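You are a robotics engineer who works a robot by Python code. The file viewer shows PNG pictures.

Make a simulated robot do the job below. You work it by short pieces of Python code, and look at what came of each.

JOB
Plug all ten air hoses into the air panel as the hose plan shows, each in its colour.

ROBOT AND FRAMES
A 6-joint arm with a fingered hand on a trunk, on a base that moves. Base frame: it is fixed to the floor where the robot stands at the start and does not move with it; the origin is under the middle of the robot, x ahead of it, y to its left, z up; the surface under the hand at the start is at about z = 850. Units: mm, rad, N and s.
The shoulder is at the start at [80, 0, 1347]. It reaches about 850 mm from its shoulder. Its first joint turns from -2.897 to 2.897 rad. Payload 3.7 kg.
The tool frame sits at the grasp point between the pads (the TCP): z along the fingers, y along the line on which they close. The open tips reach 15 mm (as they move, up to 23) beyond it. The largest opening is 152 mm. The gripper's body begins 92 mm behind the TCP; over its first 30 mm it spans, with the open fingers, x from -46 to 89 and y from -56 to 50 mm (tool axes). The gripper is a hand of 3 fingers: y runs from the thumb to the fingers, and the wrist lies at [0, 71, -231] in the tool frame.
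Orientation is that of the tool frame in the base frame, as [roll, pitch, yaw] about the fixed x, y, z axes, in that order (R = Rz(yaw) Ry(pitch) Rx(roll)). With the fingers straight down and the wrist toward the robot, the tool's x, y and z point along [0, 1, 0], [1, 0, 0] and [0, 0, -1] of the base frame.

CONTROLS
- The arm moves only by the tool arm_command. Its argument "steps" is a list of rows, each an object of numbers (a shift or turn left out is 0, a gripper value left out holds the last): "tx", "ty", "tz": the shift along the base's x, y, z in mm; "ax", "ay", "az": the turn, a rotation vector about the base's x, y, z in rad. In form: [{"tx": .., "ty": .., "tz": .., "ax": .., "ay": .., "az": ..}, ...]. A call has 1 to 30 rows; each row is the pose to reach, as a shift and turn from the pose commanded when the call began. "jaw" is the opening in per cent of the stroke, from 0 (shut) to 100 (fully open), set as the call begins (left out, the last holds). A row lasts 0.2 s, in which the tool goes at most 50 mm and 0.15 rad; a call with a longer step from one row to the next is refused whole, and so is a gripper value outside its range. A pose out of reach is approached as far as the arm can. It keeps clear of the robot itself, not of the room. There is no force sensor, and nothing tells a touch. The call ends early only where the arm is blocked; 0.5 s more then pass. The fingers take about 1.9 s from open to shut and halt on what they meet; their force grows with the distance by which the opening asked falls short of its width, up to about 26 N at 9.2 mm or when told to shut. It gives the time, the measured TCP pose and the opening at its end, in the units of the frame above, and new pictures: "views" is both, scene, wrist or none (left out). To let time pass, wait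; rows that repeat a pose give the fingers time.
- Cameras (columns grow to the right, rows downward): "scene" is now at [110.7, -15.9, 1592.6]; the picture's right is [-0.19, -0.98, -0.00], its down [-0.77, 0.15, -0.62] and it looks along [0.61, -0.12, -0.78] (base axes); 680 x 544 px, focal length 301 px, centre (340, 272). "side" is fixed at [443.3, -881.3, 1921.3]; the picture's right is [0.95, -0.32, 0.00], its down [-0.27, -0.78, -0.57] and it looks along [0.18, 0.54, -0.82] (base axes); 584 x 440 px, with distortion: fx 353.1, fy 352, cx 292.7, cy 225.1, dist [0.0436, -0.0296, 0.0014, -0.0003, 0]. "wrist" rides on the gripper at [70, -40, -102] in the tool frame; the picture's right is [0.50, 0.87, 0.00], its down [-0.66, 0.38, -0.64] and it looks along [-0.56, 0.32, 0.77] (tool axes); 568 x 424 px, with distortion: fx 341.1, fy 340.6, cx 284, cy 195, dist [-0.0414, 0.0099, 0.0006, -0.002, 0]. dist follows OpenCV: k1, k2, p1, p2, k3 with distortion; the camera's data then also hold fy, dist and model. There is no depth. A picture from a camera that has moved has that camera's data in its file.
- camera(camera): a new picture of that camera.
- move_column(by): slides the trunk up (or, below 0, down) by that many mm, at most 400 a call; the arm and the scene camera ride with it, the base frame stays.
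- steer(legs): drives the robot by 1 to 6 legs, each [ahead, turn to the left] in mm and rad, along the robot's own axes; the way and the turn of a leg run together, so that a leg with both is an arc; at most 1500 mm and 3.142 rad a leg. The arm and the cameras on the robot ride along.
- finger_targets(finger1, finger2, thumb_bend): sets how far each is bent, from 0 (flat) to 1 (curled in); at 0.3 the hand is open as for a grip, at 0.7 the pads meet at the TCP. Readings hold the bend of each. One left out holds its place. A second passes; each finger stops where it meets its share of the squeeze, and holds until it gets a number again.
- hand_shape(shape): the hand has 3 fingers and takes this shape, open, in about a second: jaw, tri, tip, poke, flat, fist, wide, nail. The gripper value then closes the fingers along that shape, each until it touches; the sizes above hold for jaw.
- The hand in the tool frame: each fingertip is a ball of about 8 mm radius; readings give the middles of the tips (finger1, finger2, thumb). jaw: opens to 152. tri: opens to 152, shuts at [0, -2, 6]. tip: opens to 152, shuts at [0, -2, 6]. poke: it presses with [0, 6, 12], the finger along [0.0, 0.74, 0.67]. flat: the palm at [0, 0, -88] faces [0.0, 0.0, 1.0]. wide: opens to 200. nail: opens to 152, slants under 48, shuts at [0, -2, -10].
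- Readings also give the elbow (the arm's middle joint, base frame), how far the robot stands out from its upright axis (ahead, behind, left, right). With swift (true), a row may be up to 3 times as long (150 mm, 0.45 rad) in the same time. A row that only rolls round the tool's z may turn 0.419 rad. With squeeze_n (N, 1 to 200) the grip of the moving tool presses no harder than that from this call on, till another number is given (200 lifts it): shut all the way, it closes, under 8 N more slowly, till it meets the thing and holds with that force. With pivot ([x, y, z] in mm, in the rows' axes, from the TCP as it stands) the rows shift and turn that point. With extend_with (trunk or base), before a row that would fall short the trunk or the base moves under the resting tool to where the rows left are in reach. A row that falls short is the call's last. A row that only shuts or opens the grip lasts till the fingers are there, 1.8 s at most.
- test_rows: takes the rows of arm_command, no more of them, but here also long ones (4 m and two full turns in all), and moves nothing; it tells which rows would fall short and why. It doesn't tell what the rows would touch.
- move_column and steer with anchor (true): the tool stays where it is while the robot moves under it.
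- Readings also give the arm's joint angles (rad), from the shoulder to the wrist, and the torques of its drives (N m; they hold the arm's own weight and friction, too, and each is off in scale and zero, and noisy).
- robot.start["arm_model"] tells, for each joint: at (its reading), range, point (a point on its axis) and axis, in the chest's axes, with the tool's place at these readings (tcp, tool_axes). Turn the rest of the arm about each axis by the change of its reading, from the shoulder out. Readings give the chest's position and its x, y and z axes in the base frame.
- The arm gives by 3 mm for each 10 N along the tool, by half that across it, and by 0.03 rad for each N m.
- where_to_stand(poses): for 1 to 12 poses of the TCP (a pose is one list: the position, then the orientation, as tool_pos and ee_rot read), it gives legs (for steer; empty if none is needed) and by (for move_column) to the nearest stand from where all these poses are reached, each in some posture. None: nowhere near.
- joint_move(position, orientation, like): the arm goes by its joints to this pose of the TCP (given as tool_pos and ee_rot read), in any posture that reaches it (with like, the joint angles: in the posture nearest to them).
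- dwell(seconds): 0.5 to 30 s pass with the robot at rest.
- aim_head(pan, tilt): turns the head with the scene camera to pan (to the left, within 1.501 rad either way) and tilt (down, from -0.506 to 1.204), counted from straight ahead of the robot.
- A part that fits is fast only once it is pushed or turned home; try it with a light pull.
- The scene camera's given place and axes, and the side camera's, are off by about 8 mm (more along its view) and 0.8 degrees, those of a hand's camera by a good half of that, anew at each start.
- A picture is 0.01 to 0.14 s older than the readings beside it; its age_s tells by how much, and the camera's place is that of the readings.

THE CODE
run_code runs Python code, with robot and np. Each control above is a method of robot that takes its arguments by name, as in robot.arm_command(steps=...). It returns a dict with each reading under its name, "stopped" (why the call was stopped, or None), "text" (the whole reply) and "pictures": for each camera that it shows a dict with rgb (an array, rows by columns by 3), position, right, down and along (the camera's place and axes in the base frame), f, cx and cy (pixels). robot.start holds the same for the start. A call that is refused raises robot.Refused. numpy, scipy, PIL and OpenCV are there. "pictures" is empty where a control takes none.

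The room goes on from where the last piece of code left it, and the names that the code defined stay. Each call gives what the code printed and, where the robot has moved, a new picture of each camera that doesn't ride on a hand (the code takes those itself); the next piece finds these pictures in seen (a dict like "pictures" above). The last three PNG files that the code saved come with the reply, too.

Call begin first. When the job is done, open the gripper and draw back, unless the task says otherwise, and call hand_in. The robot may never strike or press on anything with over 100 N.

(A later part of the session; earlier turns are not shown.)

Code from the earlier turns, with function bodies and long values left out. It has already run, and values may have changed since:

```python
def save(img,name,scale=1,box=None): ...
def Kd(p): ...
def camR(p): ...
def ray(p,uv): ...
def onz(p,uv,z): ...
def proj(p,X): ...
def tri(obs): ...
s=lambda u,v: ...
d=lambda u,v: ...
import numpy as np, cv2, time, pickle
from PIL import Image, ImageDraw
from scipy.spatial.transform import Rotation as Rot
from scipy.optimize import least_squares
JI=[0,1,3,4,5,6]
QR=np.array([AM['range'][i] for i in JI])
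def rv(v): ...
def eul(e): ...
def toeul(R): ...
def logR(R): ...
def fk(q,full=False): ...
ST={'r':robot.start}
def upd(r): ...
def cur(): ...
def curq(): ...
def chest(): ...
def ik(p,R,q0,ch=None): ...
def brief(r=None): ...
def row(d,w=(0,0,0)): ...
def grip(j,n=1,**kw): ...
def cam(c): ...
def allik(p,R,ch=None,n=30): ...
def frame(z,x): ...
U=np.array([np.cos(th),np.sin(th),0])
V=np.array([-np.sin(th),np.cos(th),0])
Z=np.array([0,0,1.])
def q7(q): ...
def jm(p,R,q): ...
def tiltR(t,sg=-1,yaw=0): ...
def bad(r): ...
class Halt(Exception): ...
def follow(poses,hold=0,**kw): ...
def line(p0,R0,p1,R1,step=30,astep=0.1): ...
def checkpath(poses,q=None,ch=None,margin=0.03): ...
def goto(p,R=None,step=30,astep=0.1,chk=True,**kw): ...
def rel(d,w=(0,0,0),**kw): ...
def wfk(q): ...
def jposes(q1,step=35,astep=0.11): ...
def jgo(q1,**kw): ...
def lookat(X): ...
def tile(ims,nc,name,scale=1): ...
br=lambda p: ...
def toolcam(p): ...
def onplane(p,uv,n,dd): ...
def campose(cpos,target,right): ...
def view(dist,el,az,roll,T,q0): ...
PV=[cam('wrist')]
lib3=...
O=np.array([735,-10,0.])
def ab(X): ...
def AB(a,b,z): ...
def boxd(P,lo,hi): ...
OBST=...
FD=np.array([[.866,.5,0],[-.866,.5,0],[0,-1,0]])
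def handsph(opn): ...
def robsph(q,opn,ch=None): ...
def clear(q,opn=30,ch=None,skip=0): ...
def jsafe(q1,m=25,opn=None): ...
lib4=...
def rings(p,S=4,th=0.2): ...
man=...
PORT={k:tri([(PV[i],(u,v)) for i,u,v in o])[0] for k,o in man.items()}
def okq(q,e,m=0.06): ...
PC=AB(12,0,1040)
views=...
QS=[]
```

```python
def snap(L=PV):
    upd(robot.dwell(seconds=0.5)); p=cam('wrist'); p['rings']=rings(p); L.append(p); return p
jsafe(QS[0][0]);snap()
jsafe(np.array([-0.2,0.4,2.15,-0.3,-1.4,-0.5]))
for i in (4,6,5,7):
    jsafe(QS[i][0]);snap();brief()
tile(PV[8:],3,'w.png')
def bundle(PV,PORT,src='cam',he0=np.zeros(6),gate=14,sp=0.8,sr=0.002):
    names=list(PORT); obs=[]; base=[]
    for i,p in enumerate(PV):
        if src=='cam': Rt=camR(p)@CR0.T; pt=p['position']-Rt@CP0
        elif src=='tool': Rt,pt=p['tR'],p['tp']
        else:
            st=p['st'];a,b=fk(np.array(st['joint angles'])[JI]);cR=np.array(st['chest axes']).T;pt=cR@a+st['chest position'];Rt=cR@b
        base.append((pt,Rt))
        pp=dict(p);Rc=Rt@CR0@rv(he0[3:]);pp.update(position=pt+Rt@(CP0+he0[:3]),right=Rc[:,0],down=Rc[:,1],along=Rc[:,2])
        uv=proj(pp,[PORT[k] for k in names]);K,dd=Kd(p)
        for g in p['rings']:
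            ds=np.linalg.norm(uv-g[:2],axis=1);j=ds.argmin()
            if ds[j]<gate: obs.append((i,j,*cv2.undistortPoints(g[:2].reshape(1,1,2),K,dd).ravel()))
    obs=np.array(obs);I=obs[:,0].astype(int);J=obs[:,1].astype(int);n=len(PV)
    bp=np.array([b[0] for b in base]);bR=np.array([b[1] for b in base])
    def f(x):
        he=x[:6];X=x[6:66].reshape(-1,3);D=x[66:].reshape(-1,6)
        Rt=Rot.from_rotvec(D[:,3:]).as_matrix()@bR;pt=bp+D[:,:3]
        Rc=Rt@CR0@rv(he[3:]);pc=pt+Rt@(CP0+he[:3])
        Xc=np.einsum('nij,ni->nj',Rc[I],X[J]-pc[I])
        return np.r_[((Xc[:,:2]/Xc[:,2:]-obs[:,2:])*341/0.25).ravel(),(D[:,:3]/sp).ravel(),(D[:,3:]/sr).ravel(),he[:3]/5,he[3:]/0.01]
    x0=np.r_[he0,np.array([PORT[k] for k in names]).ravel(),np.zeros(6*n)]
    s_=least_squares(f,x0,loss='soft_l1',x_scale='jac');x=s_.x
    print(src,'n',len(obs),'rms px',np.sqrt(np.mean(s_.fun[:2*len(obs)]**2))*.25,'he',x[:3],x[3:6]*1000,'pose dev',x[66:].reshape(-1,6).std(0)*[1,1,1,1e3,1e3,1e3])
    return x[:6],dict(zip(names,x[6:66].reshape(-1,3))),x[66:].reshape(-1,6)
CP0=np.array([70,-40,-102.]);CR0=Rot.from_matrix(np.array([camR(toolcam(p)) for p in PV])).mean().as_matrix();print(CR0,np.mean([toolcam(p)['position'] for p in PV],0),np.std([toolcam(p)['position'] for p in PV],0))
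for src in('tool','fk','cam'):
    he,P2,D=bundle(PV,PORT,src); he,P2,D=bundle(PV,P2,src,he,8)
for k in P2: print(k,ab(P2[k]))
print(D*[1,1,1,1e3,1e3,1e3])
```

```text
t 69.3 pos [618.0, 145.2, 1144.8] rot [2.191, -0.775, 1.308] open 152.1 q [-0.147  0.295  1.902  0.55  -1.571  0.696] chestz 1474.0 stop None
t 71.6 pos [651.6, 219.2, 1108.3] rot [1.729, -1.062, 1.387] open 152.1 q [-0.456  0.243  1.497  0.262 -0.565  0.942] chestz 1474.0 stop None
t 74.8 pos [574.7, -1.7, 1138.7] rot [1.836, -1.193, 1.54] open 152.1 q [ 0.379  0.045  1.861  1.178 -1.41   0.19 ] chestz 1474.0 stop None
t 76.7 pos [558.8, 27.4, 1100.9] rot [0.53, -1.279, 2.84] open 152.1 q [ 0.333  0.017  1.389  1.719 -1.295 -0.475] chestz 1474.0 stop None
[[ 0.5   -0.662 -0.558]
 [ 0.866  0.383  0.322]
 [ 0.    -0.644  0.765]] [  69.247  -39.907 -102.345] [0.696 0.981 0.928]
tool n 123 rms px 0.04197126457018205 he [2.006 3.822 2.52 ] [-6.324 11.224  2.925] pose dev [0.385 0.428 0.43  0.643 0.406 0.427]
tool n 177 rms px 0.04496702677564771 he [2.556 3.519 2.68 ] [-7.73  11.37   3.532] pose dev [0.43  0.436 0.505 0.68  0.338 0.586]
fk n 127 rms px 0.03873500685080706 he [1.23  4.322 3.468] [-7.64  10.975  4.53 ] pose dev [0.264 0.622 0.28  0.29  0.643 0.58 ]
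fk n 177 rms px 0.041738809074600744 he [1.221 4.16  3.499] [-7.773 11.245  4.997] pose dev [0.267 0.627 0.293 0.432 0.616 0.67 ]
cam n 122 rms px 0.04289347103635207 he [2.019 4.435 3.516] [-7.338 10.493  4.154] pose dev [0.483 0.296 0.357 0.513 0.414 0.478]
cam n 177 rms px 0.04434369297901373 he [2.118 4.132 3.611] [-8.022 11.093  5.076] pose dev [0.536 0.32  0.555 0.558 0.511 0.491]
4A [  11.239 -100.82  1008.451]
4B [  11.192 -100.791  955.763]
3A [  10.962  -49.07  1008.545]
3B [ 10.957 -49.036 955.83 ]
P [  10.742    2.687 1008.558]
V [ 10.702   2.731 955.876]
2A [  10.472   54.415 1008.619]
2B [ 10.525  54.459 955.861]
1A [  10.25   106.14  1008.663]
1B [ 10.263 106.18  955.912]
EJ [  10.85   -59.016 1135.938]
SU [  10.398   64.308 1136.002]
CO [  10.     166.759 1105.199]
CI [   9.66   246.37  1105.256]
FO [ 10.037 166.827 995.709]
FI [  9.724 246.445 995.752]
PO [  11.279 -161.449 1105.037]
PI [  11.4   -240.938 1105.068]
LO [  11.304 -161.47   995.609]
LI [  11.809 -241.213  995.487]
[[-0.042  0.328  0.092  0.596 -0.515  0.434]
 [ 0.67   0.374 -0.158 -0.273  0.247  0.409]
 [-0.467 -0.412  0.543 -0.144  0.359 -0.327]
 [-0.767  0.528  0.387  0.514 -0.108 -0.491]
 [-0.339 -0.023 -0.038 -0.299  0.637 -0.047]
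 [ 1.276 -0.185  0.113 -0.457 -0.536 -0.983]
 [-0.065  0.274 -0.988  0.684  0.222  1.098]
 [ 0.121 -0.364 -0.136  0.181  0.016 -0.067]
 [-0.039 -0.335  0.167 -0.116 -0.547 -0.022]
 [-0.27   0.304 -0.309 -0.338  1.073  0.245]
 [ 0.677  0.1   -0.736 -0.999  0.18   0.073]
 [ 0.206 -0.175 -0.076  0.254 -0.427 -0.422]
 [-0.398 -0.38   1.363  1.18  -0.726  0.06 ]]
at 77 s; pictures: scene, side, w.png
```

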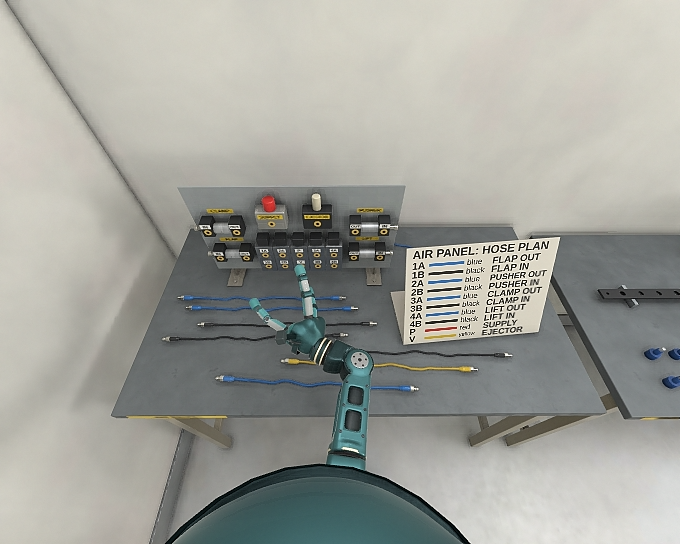

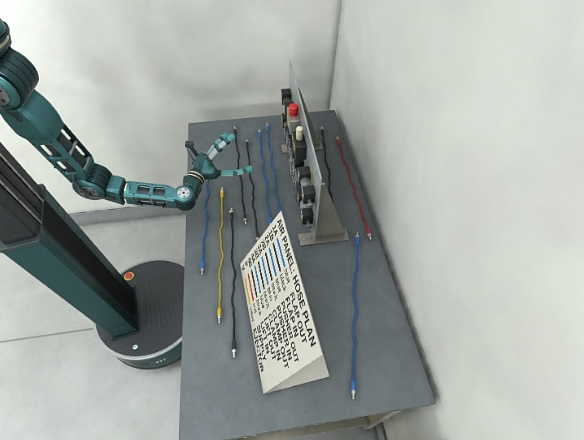

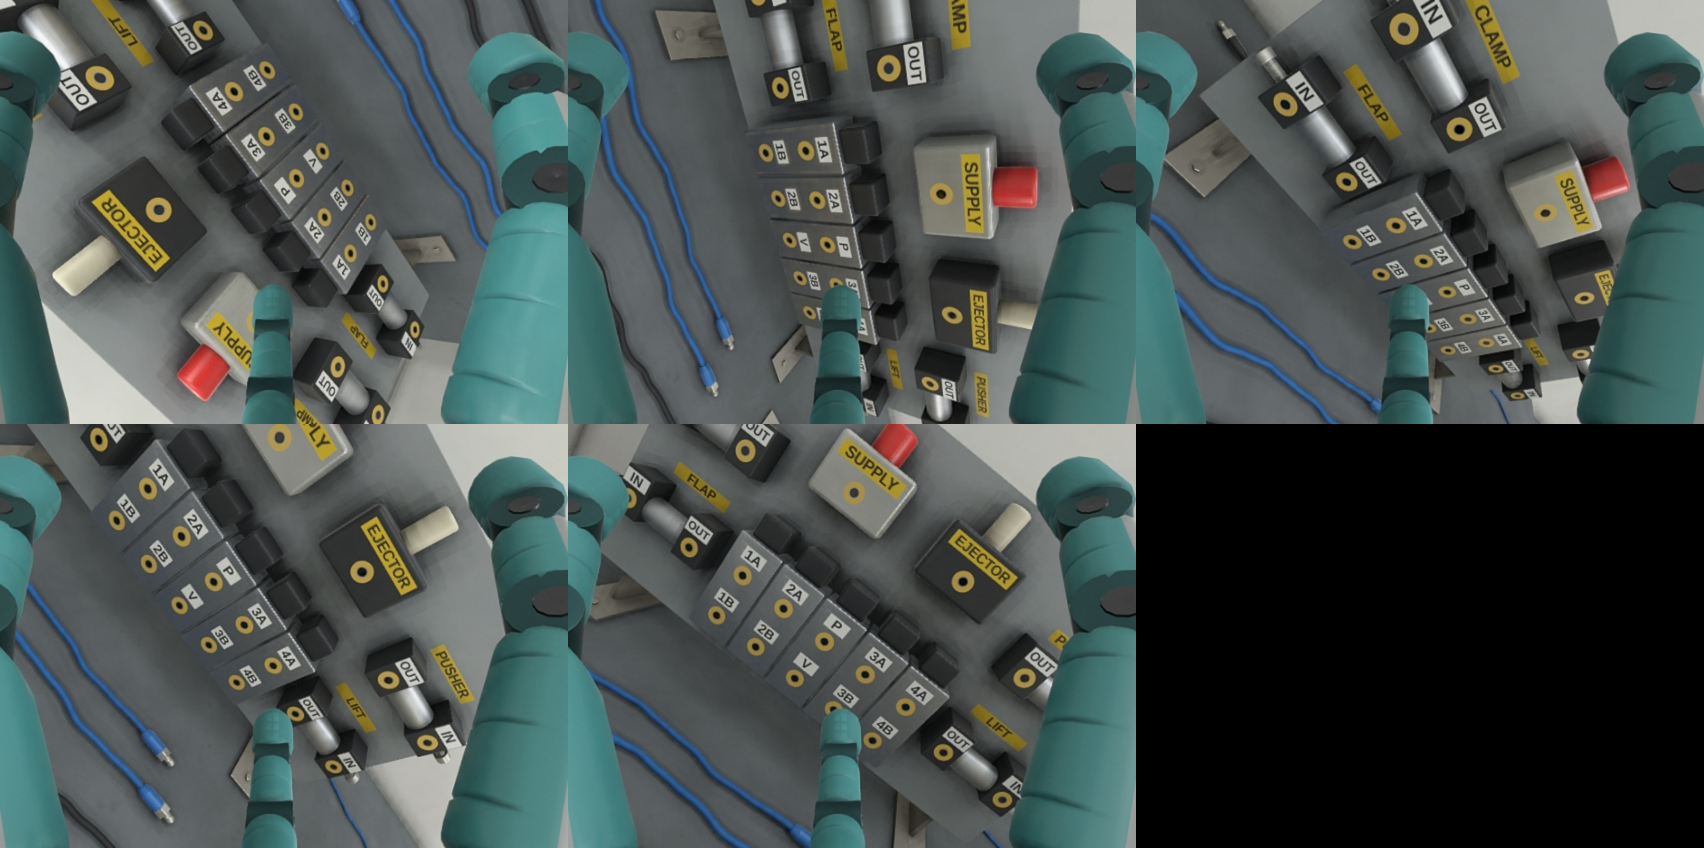

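```python
lib5=r'''
def pose3(p):
    st=p['st'];a,b=fk(np.array(st['joint angles'])[JI]);cR=Rot.from_matrix(np.array(st['chest axes']).T).as_matrix()
    Rt=camR(p)@CR0.T
    Rm=Rot.from_matrix([Rt,p['tR'],cR@b]).mean().as_matrix()
    return np.mean([p['position']-Rt@CP0,p['tp'],cR@a+st['chest position']],0),Rm
def setcam(p,pt,Rt):
    Rc=Rt@CRc; p.update(position=pt+Rt@CPc,right=Rc[:,0],down=Rc[:,1],along=Rc[:,2],tp=pt,tR=Rt); return p
def pnp(p,gate=10,sp=0.7,sr=0.0015,verbose=False):
    names=list(PORT);X=np.array([PORT[k] for k in names]);K,dd=Kd(p)
    uv=proj(p,X);ob=[];front=((X-p['position'])@p['along'])/np.linalg.norm(X-p['position'],axis=1)>0.6
    for g in p['rings']:
        ds=np.where(front,np.linalg.norm(uv-g[:2],axis=1),1e9);j=ds.argmin()
        if ds[j]<gate: ob.append((j,*cv2.undistortPoints(g[:2].reshape(1,1,2),K,dd).ravel()))
    p['nr']=len(ob)
    if not ob: return p
    ob=np.array(ob);J=ob[:,0].astype(int);p0,R0=p['tp'],p['tR']
    def f(x):
        Rt=rv(x[3:])@R0;Xc=(X[J]-(p0+x[:3]+Rt@CPc))@(Rt@CRc)
        return np.r_[((Xc[:,:2]/Xc[:,2:]-ob[:,1:])*341/0.15).ravel(),x[:3]/sp,x[3:]/sr]
    s_=least_squares(f,np.zeros(6),loss='soft_l1',x_scale='jac');x=s_.x
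    if verbose: print('pnp',[names[j] for j in J],'d',x[:3],x[3:]*1e3,'rms',np.sqrt(np.mean(s_.fun[:-6]**2))*.15)
    p['dx']=x
    return setcam(p,p0+x[:3],rv(x[3:])@R0)
def wr(wait=True,usepnp=True,verbose=False,**kw):
    if wait: upd(robot.dwell(seconds=0.5))
    p=cam('wrist'); p['raw']={k:p[k] for k in('position','right','down','along','tp','tR')}
    setcam(p,*pose3(p)); p['rings']=rings(p)
    return pnp(p,verbose=verbose,**kw) if usepnp else p
'''
open('lib5.py','w').write(lib5); exec(lib5)
for p in PV:
    p['raw']={k:p[k] for k in('position','right','down','along','tp','tR')}
    p['tp'],p['tR']=pose3(p)
he,PORT,D=bundle(PV,P2,'tool',he,8,0.5,0.0012)
CPc=CP0+he[:3];CRc=CR0@rv(he[3:])
for p,dd in zip(PV,D): setcam(p,p['tp']+dd[:3],rv(dd[3:])@p['tR'])
X=np.array(list(PORT.values()));c=X.mean(0);n=np.linalg.svd(X-c)[2][2];n*=np.sign(n[0]);print(n,(X-c)@n)
th=np.arctan2(n[1],n[0]);U=np.array([np.cos(th),np.sin(th),0]);V=np.array([-np.sin(th),np.cos(th),0]);O=PORT['P']*[1,1,0];print(th,O)
for k in PORT: print(k,ab(PORT[k]))
save(PV[0],'a.png',8,(400,0,500,130));save(PV[6],'b.png',8,(340,0,460,140));save(PV[11],'c.png',8,(120,290,200,410))
```

```text
tool n 177 rms px 0.04552725933893192 he [1.935 3.978 3.352] [-7.818 11.196  4.593] pose dev [0.254 0.316 0.332 0.295 0.371 0.322]
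[ 0.983 -0.185  0.001] [ 0.108  0.028  0.042  0.011  0.036 -0.025 -0.026 -0.008 -0.042 -0.057  0.012  0.024  0.008  0.033 -0.013 -0.012  0.016 -0.136 -0.087  0.087]
-0.18583089484128085 [747.107  -9.849   0.   ]
4A [   0.072 -104.051 1008.007]
4B [   0.026 -104.07   955.044]
3A [   0.007  -52.03  1008.049]
3B [  0.008 -52.044 955.059]
P [   0.      0.   1008.01]
V [ -0.027  -0.004 955.048]
2A [  -0.062   51.999 1008.021]
2B [ -0.01   51.989 954.985]
1A [  -0.078  103.999 1008.017]
1B [ -0.06  103.986 954.983]
EJ [  -0.104  -61.91  1136.116]
SU [  -0.092   62.078 1136.065]
CO [  -0.089  165.032 1105.004]
CI [  -0.063  245.063 1104.978]
FO [ -0.041 164.991 994.933]
FI [ -0.039 245.033 994.899]
PO [  -0.081 -164.939 1105.143]
PI [  -0.233 -244.875 1105.214]
LO [  -0.115 -165.026  995.154]
LI [   0.059 -245.178  995.089]
at 77 s; pictures: a.png, b.png, c.png
```

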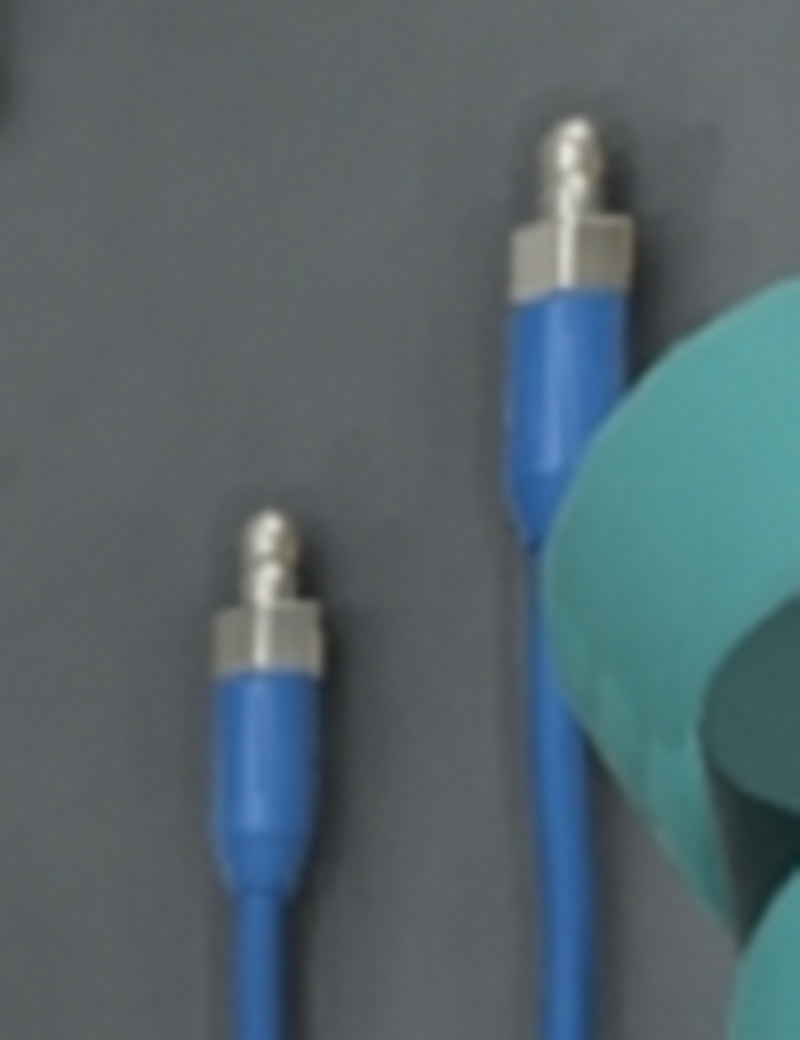

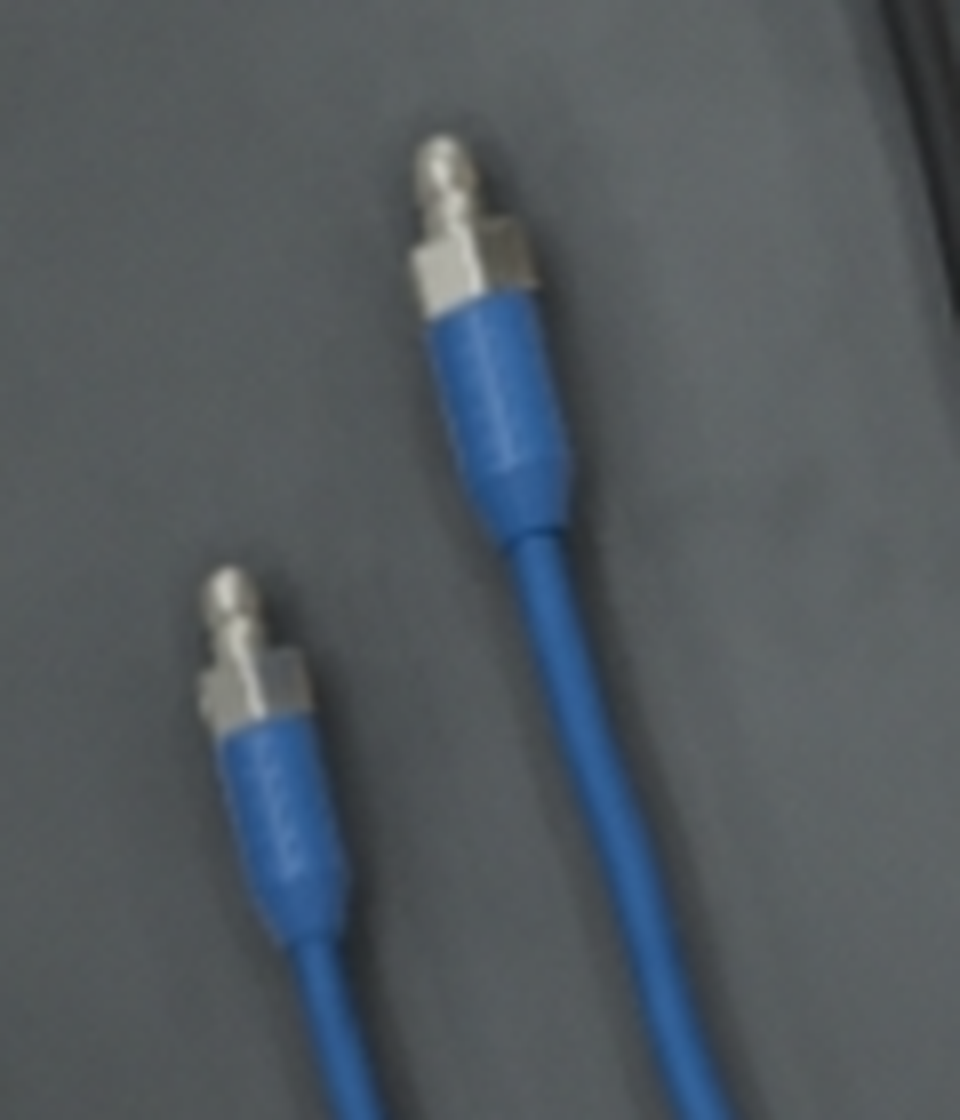

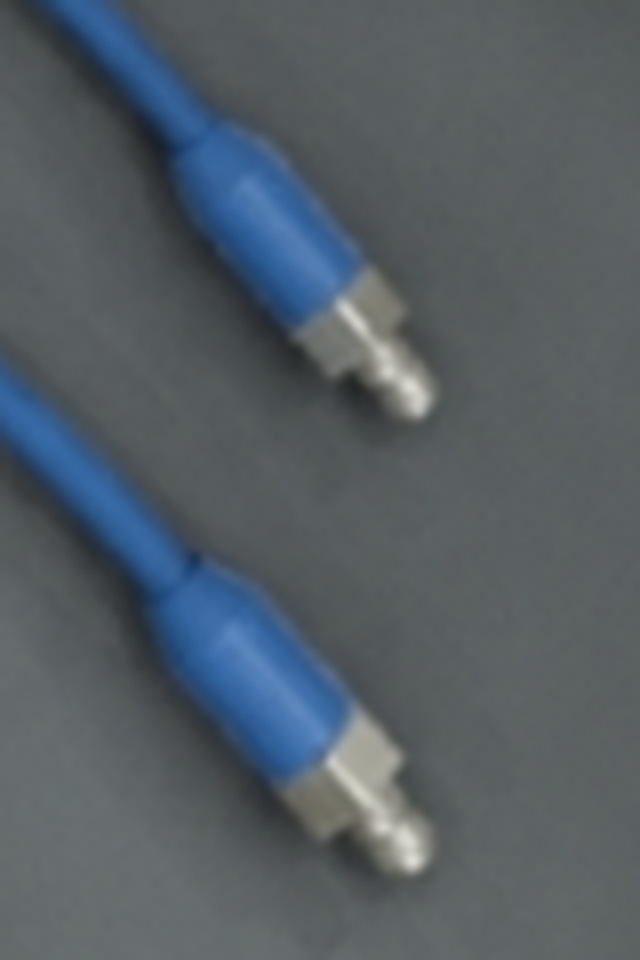

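```python
PORT={k:AB(0,round(ab(v)[1]),round(v[2])) for k,v in PORT.items()}
def px(box,S,u,v): return (box[0]+(u+.5)/S-.5,box[1]+(v+.5)/S-.5)
A_=lambda u,v:(PV[0],px((400,0),8,u,v));B_=lambda u,v:(PV[6],px((340,0),8,u,v));C_=lambda u,v:(PV[11],px((120,290),8,u,v))
for nm,o in dict(tip1=[A_(270,510),B_(228,566),C_(425,418)],tip2=[A_(577,117),B_(440,135),C_(420,872)],rear1=[A_(259,890),B_(315,940),C_(195,140)],rear2=[B_(535,537),C_(175,585)],blue1=[A_(267,675),B_(265,724),C_(330,303)],blue2=[A_(570,296),B_(482,305),C_(318,750)]).items():
    X,e=tri(o);print(nm,ab(X),e)
def ortho(p,c,e1,e2,w,h,S=6):
    uu,vv=np.meshgrid((np.arange(int(w*S))+.5)/S-w/2,(np.arange(int(h*S))+.5)/S-h/2)
    X=c+uu[...,None]*e1+vv[...,None]*e2
    Xc=(X-p['position'])@camR(p);x=Xc[...,0]/Xc[...,2];y=Xc[...,1]/Xc[...,2];K,dd=Kd(p);r2=x*x+y*y;k=1+dd[0]*r2+dd[1]*r2*r2
    mx=K[0,0]*(x*k+2*dd[2]*x*y+dd[3]*(r2+2*x*x))+K[0,2];my=K[1,1]*(y*k+dd[2]*(r2+2*y*y)+2*dd[3]*x*y)+K[1,2]
    mx[(Xc[...,2]<1)|(r2>3)]=-99
    return cv2.remap(p['rgb'],mx.astype(np.float32),my.astype(np.float32),cv2.INTER_CUBIC)
def grid(im,w,h,S,st=10,x0=0,y0=0,sx=1,sy=1):
    I=Image.fromarray(im);dr=ImageDraw.Draw(I)
    for g in np.arange(np.ceil((x0-w/2)/st)*st,x0+w/2,st):
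        u=(sx*(g-x0)+w/2)*S;dr.line([u,0,u,6],fill='yellow');dr.text((u+2,6),'%g'%g,fill='yellow')
        for g2 in np.arange(np.ceil((y0-h/2)/st)*st,y0+h/2,st):
            v=(sy*(g2-y0)+h/2)*S;dr.ellipse([u-1,v-1,u+1,v+1],fill='red')
    for g in np.arange(np.ceil((y0-h/2)/st)*st,y0+h/2,st):
        v=(sy*(g-y0)+h/2)*S;dr.line([0,v,6,v],fill='yellow');dr.text((8,v-5),'%g'%g,fill='yellow')
    return np.array(I)
def top(p,a,b,w=100,h=100,S=6,z=857,st=10): return grid(ortho(p,AB(a,b,z),-V,-U,w,h,S),w,h,S,st,b,a,-1,-1)
tile([top(PV[i],-70,-140,100,80,7) for i in (0,6,11,4)],2,'a.png')
def front(p,a=0,b=0,z=1060,w=620,h=380,S=2.5,st=20): return grid(ortho(p,AB(a,b,z),-V,-Z,w,h,S),w,h,S,st,b,z,-1,-1)
save(front(PV[1]),'b.png');save(front(PV[7],0,0,1008,80,80,10,5),'c.png')
```

```text
tip1 [ -60.589 -140.827  861.396] [np.float64(0.08), np.float64(0.13), np.float64(0.14)]
tip2 [-100.761 -179.434  859.14 ] [np.float64(0.11), np.float64(0.06), np.float64(0.15)]
rear1 [-58.546 -90.191 859.067] [np.float64(0.17), np.float64(0.21), np.float64(0.09)]
rear2 [-100.122 -127.736  860.113] [np.float64(0.22), np.float64(0.22)]
blue1 [ -60.074 -119.232  860.888] [np.float64(0.29), np.float64(0.14), np.float64(0.32)]
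blue2 [-100.627 -157.375  859.77 ] [np.float64(0.22), np.float64(0.17), np.float64(0.19)]
at 77 s; pictures: a.png, b.png, c.png
```

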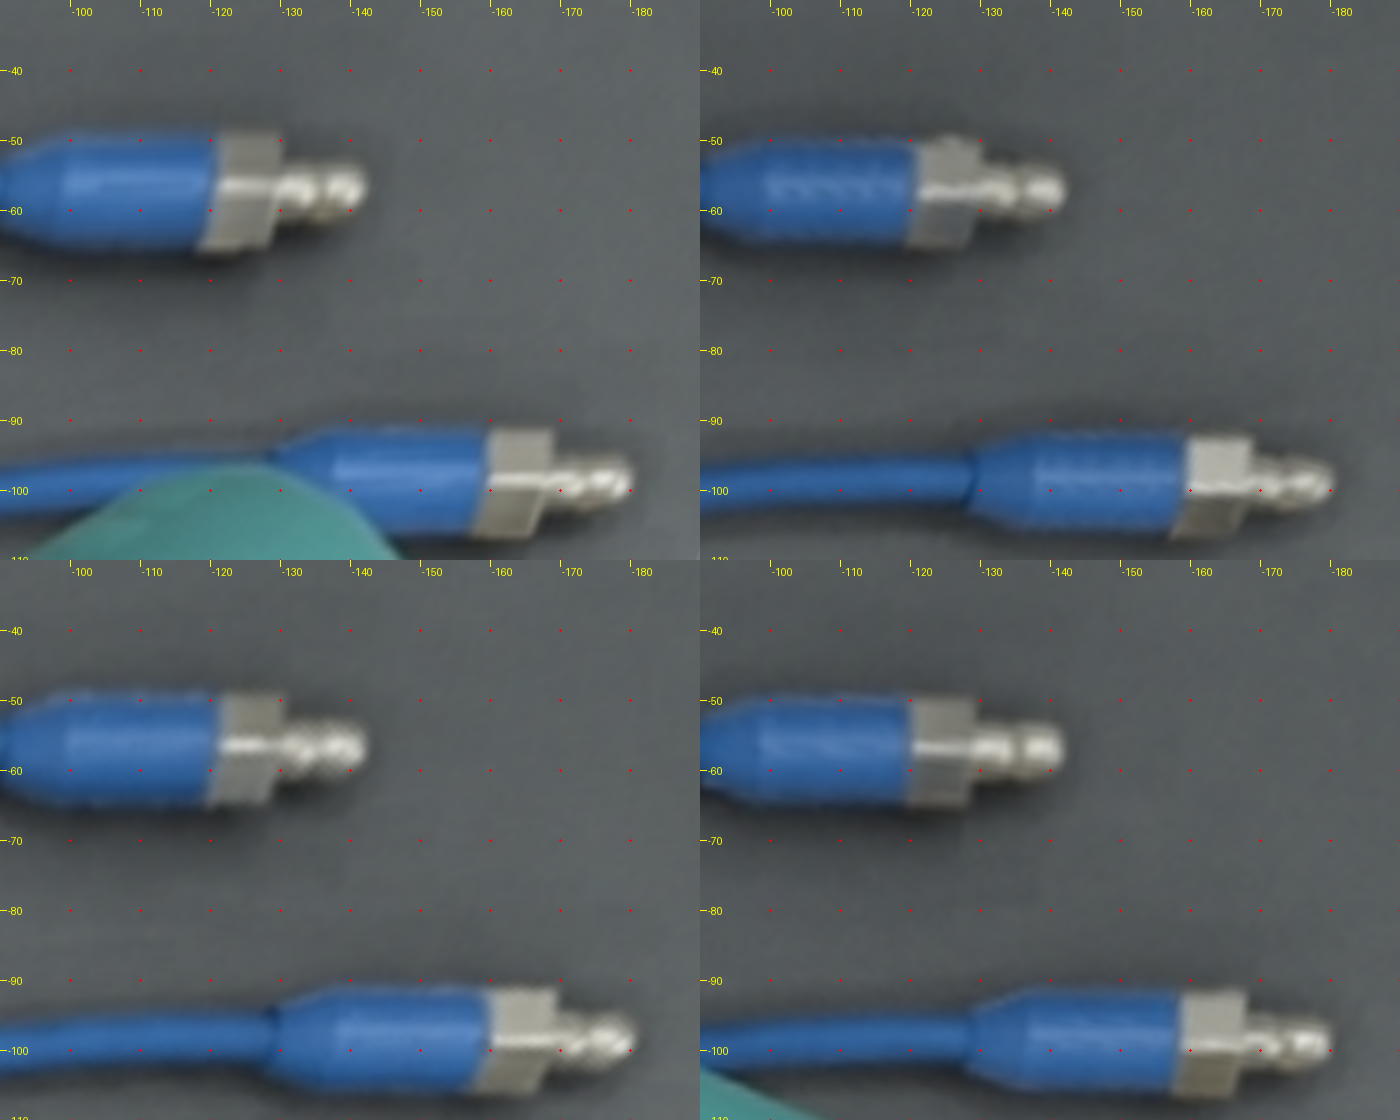

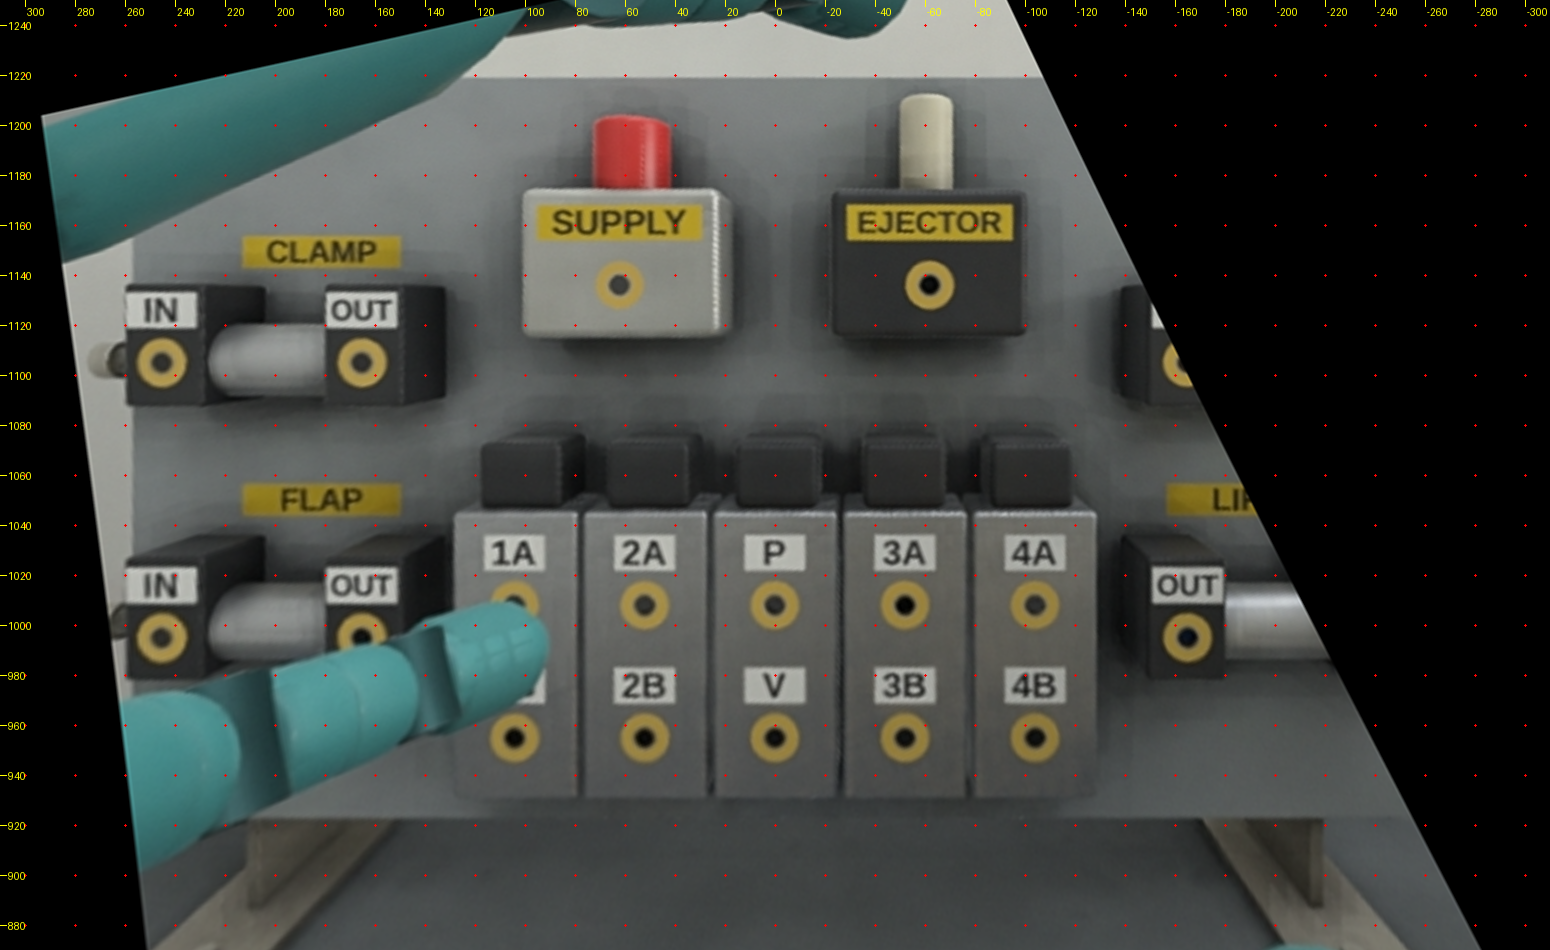

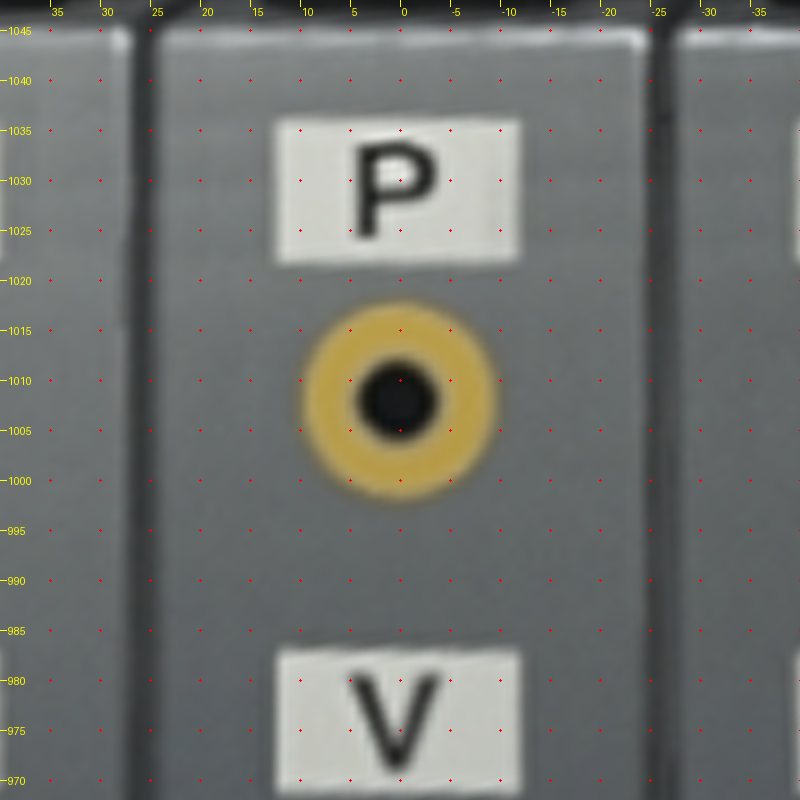

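```python
def ft(f1=None,f2=None,t=None,pr=True):
    kw={k:float(v) for k,v in dict(finger1=f1,finger2=f2,thumb_bend=t).items() if v is not None}
    r=upd(robot.finger_targets(**kw))
    if pr: print(kw,'bend',r['bend'],'tips',r['fingertips'],'open',r['opening'])
    return r
ims=[]
for t in (0.0,0.15,0.5,0.7,0.8,0.9,1.0):
    ft(t=t); ims.append(cam('wrist'))
for f in (0.55,0.6,0.65,0.7,0.8):
    ft(f,f); ims.append(cam('wrist'))
tile(ims,4,'w.png',0.75)
print(ST['r']['text'])
```

```text
{'thumb_bend': 0.0} bend [0.3, 0.3, 0.02] tips [[73.6, 42.1, 5.8], [-72.8, 42.1, 6.0], [-0.1, -116.3, -14.9]] open 160.1
{'thumb_bend': 0.15} bend [0.3, 0.3, 0.14] tips [[73.6, 42.1, 5.8], [-72.8, 42.1, 6.0], [0.2, -102.0, -3.8]] open 146.8
{'thumb_bend': 0.5} bend [0.3, 0.3, 0.33] tips [[73.6, 42.1, 5.8], [-72.8, 42.1, 6.0], [0.0, -62.6, 9.6]] open 113.5
{'thumb_bend': 0.7} bend [0.3, 0.3, 0.7] tips [[73.6, 42.1, 5.8], [-72.8, 42.1, 6.0], [0.4, -9.6, 5.7]] open 74.5
{'thumb_bend': 0.8} bend [0.3, 0.3, 0.8] tips [[73.6, 42.1, 5.8], [-72.8, 42.1, 6.0], [-0.2, 9.2, -6.2]] open 65.9
{'thumb_bend': 0.9} bend [0.3, 0.3, 0.94] tips [[73.6, 42.1, 5.8], [-72.8, 42.1, 6.0], [0.2, 21.4, -24.2]] open 66.3
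{'thumb_bend': 1.0} bend [0.3, 0.3, 1.0] tips [[73.6, 42.1, 5.8], [-72.8, 42.1, 6.0], [0.0, 27.9, -45.3]] open 74.9
{'finger1': 0.55, 'finger2': 0.55} bend [0.51, 0.51, 1.0] tips [[37.4, 21.0, 8.0], [-37.8, 20.6, 9.1], [0.0, 27.9, -45.3]] open 51.4
{'finger1': 0.6, 'finger2': 0.6} bend [0.6, 0.6, 1.0] tips [[24.3, 13.9, 5.7], [-23.6, 14.1, 6.1], [-0.1, 29.4, -39.8]] open 39.5
{'finger1': 0.65, 'finger2': 0.65} bend [0.65, 0.65, 0.99] tips [[16.2, 9.1, 6.7], [-15.0, 9.3, 6.1], [0.0, 29.2, -40.3]] open 37.7
{'finger1': 0.7, 'finger2': 0.7} bend [0.69, 0.7, 1.0] tips [[7.7, 5.1, 4.8], [-8.2, 3.7, 6.3], [0.5, 29.8, -43.2]] open 40.5
{'finger1': 0.8, 'finger2': 0.8} bend [0.72, 0.72, 1.0] tips [[5.5, 3.1, 2.2], [-4.3, 3.3, 2.0], [-0.2, 29.0, -40.4]] open 35.9
time: 90.2
tool_pos: [558.9, 27.4, 1101.0]
ee_rot: [0.538, -1.281, 2.833]
opening: 35.9
shape: fingers
bend: [0.72, 0.72, 1.0]
fingertips: [[5.5, 3.1, 2.2], [-4.3, 3.3, 2.0], [-0.2, 29.0, -40.4]]
joint angles: [0.333, 0.017, 0.0, 1.389, 1.719, -1.295, -0.473]
joint torques: [-2.83, 7.1, 1.11, 7.22, 0.77, -0.45, -0.4]
elbow: [119.1, -12.7, 1133.4]
trunk travel left (down, up): [-832.0, 8.0]
robot x, y, heading: [-0.0, 0.1, -0.002]
stands out: [574.0, 268.0, 304.0, 304.0]
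chest position: [0.6, 0.8, 1474.0]
chest axes: [[1.0, 0.0, 0.0], [0.0, 1.0, 0.0], [0.0, 0.0, 1.0]]
head pan, tilt: [-0.188, 0.899]
at 90 s; pictures: scene, side, w.png
```

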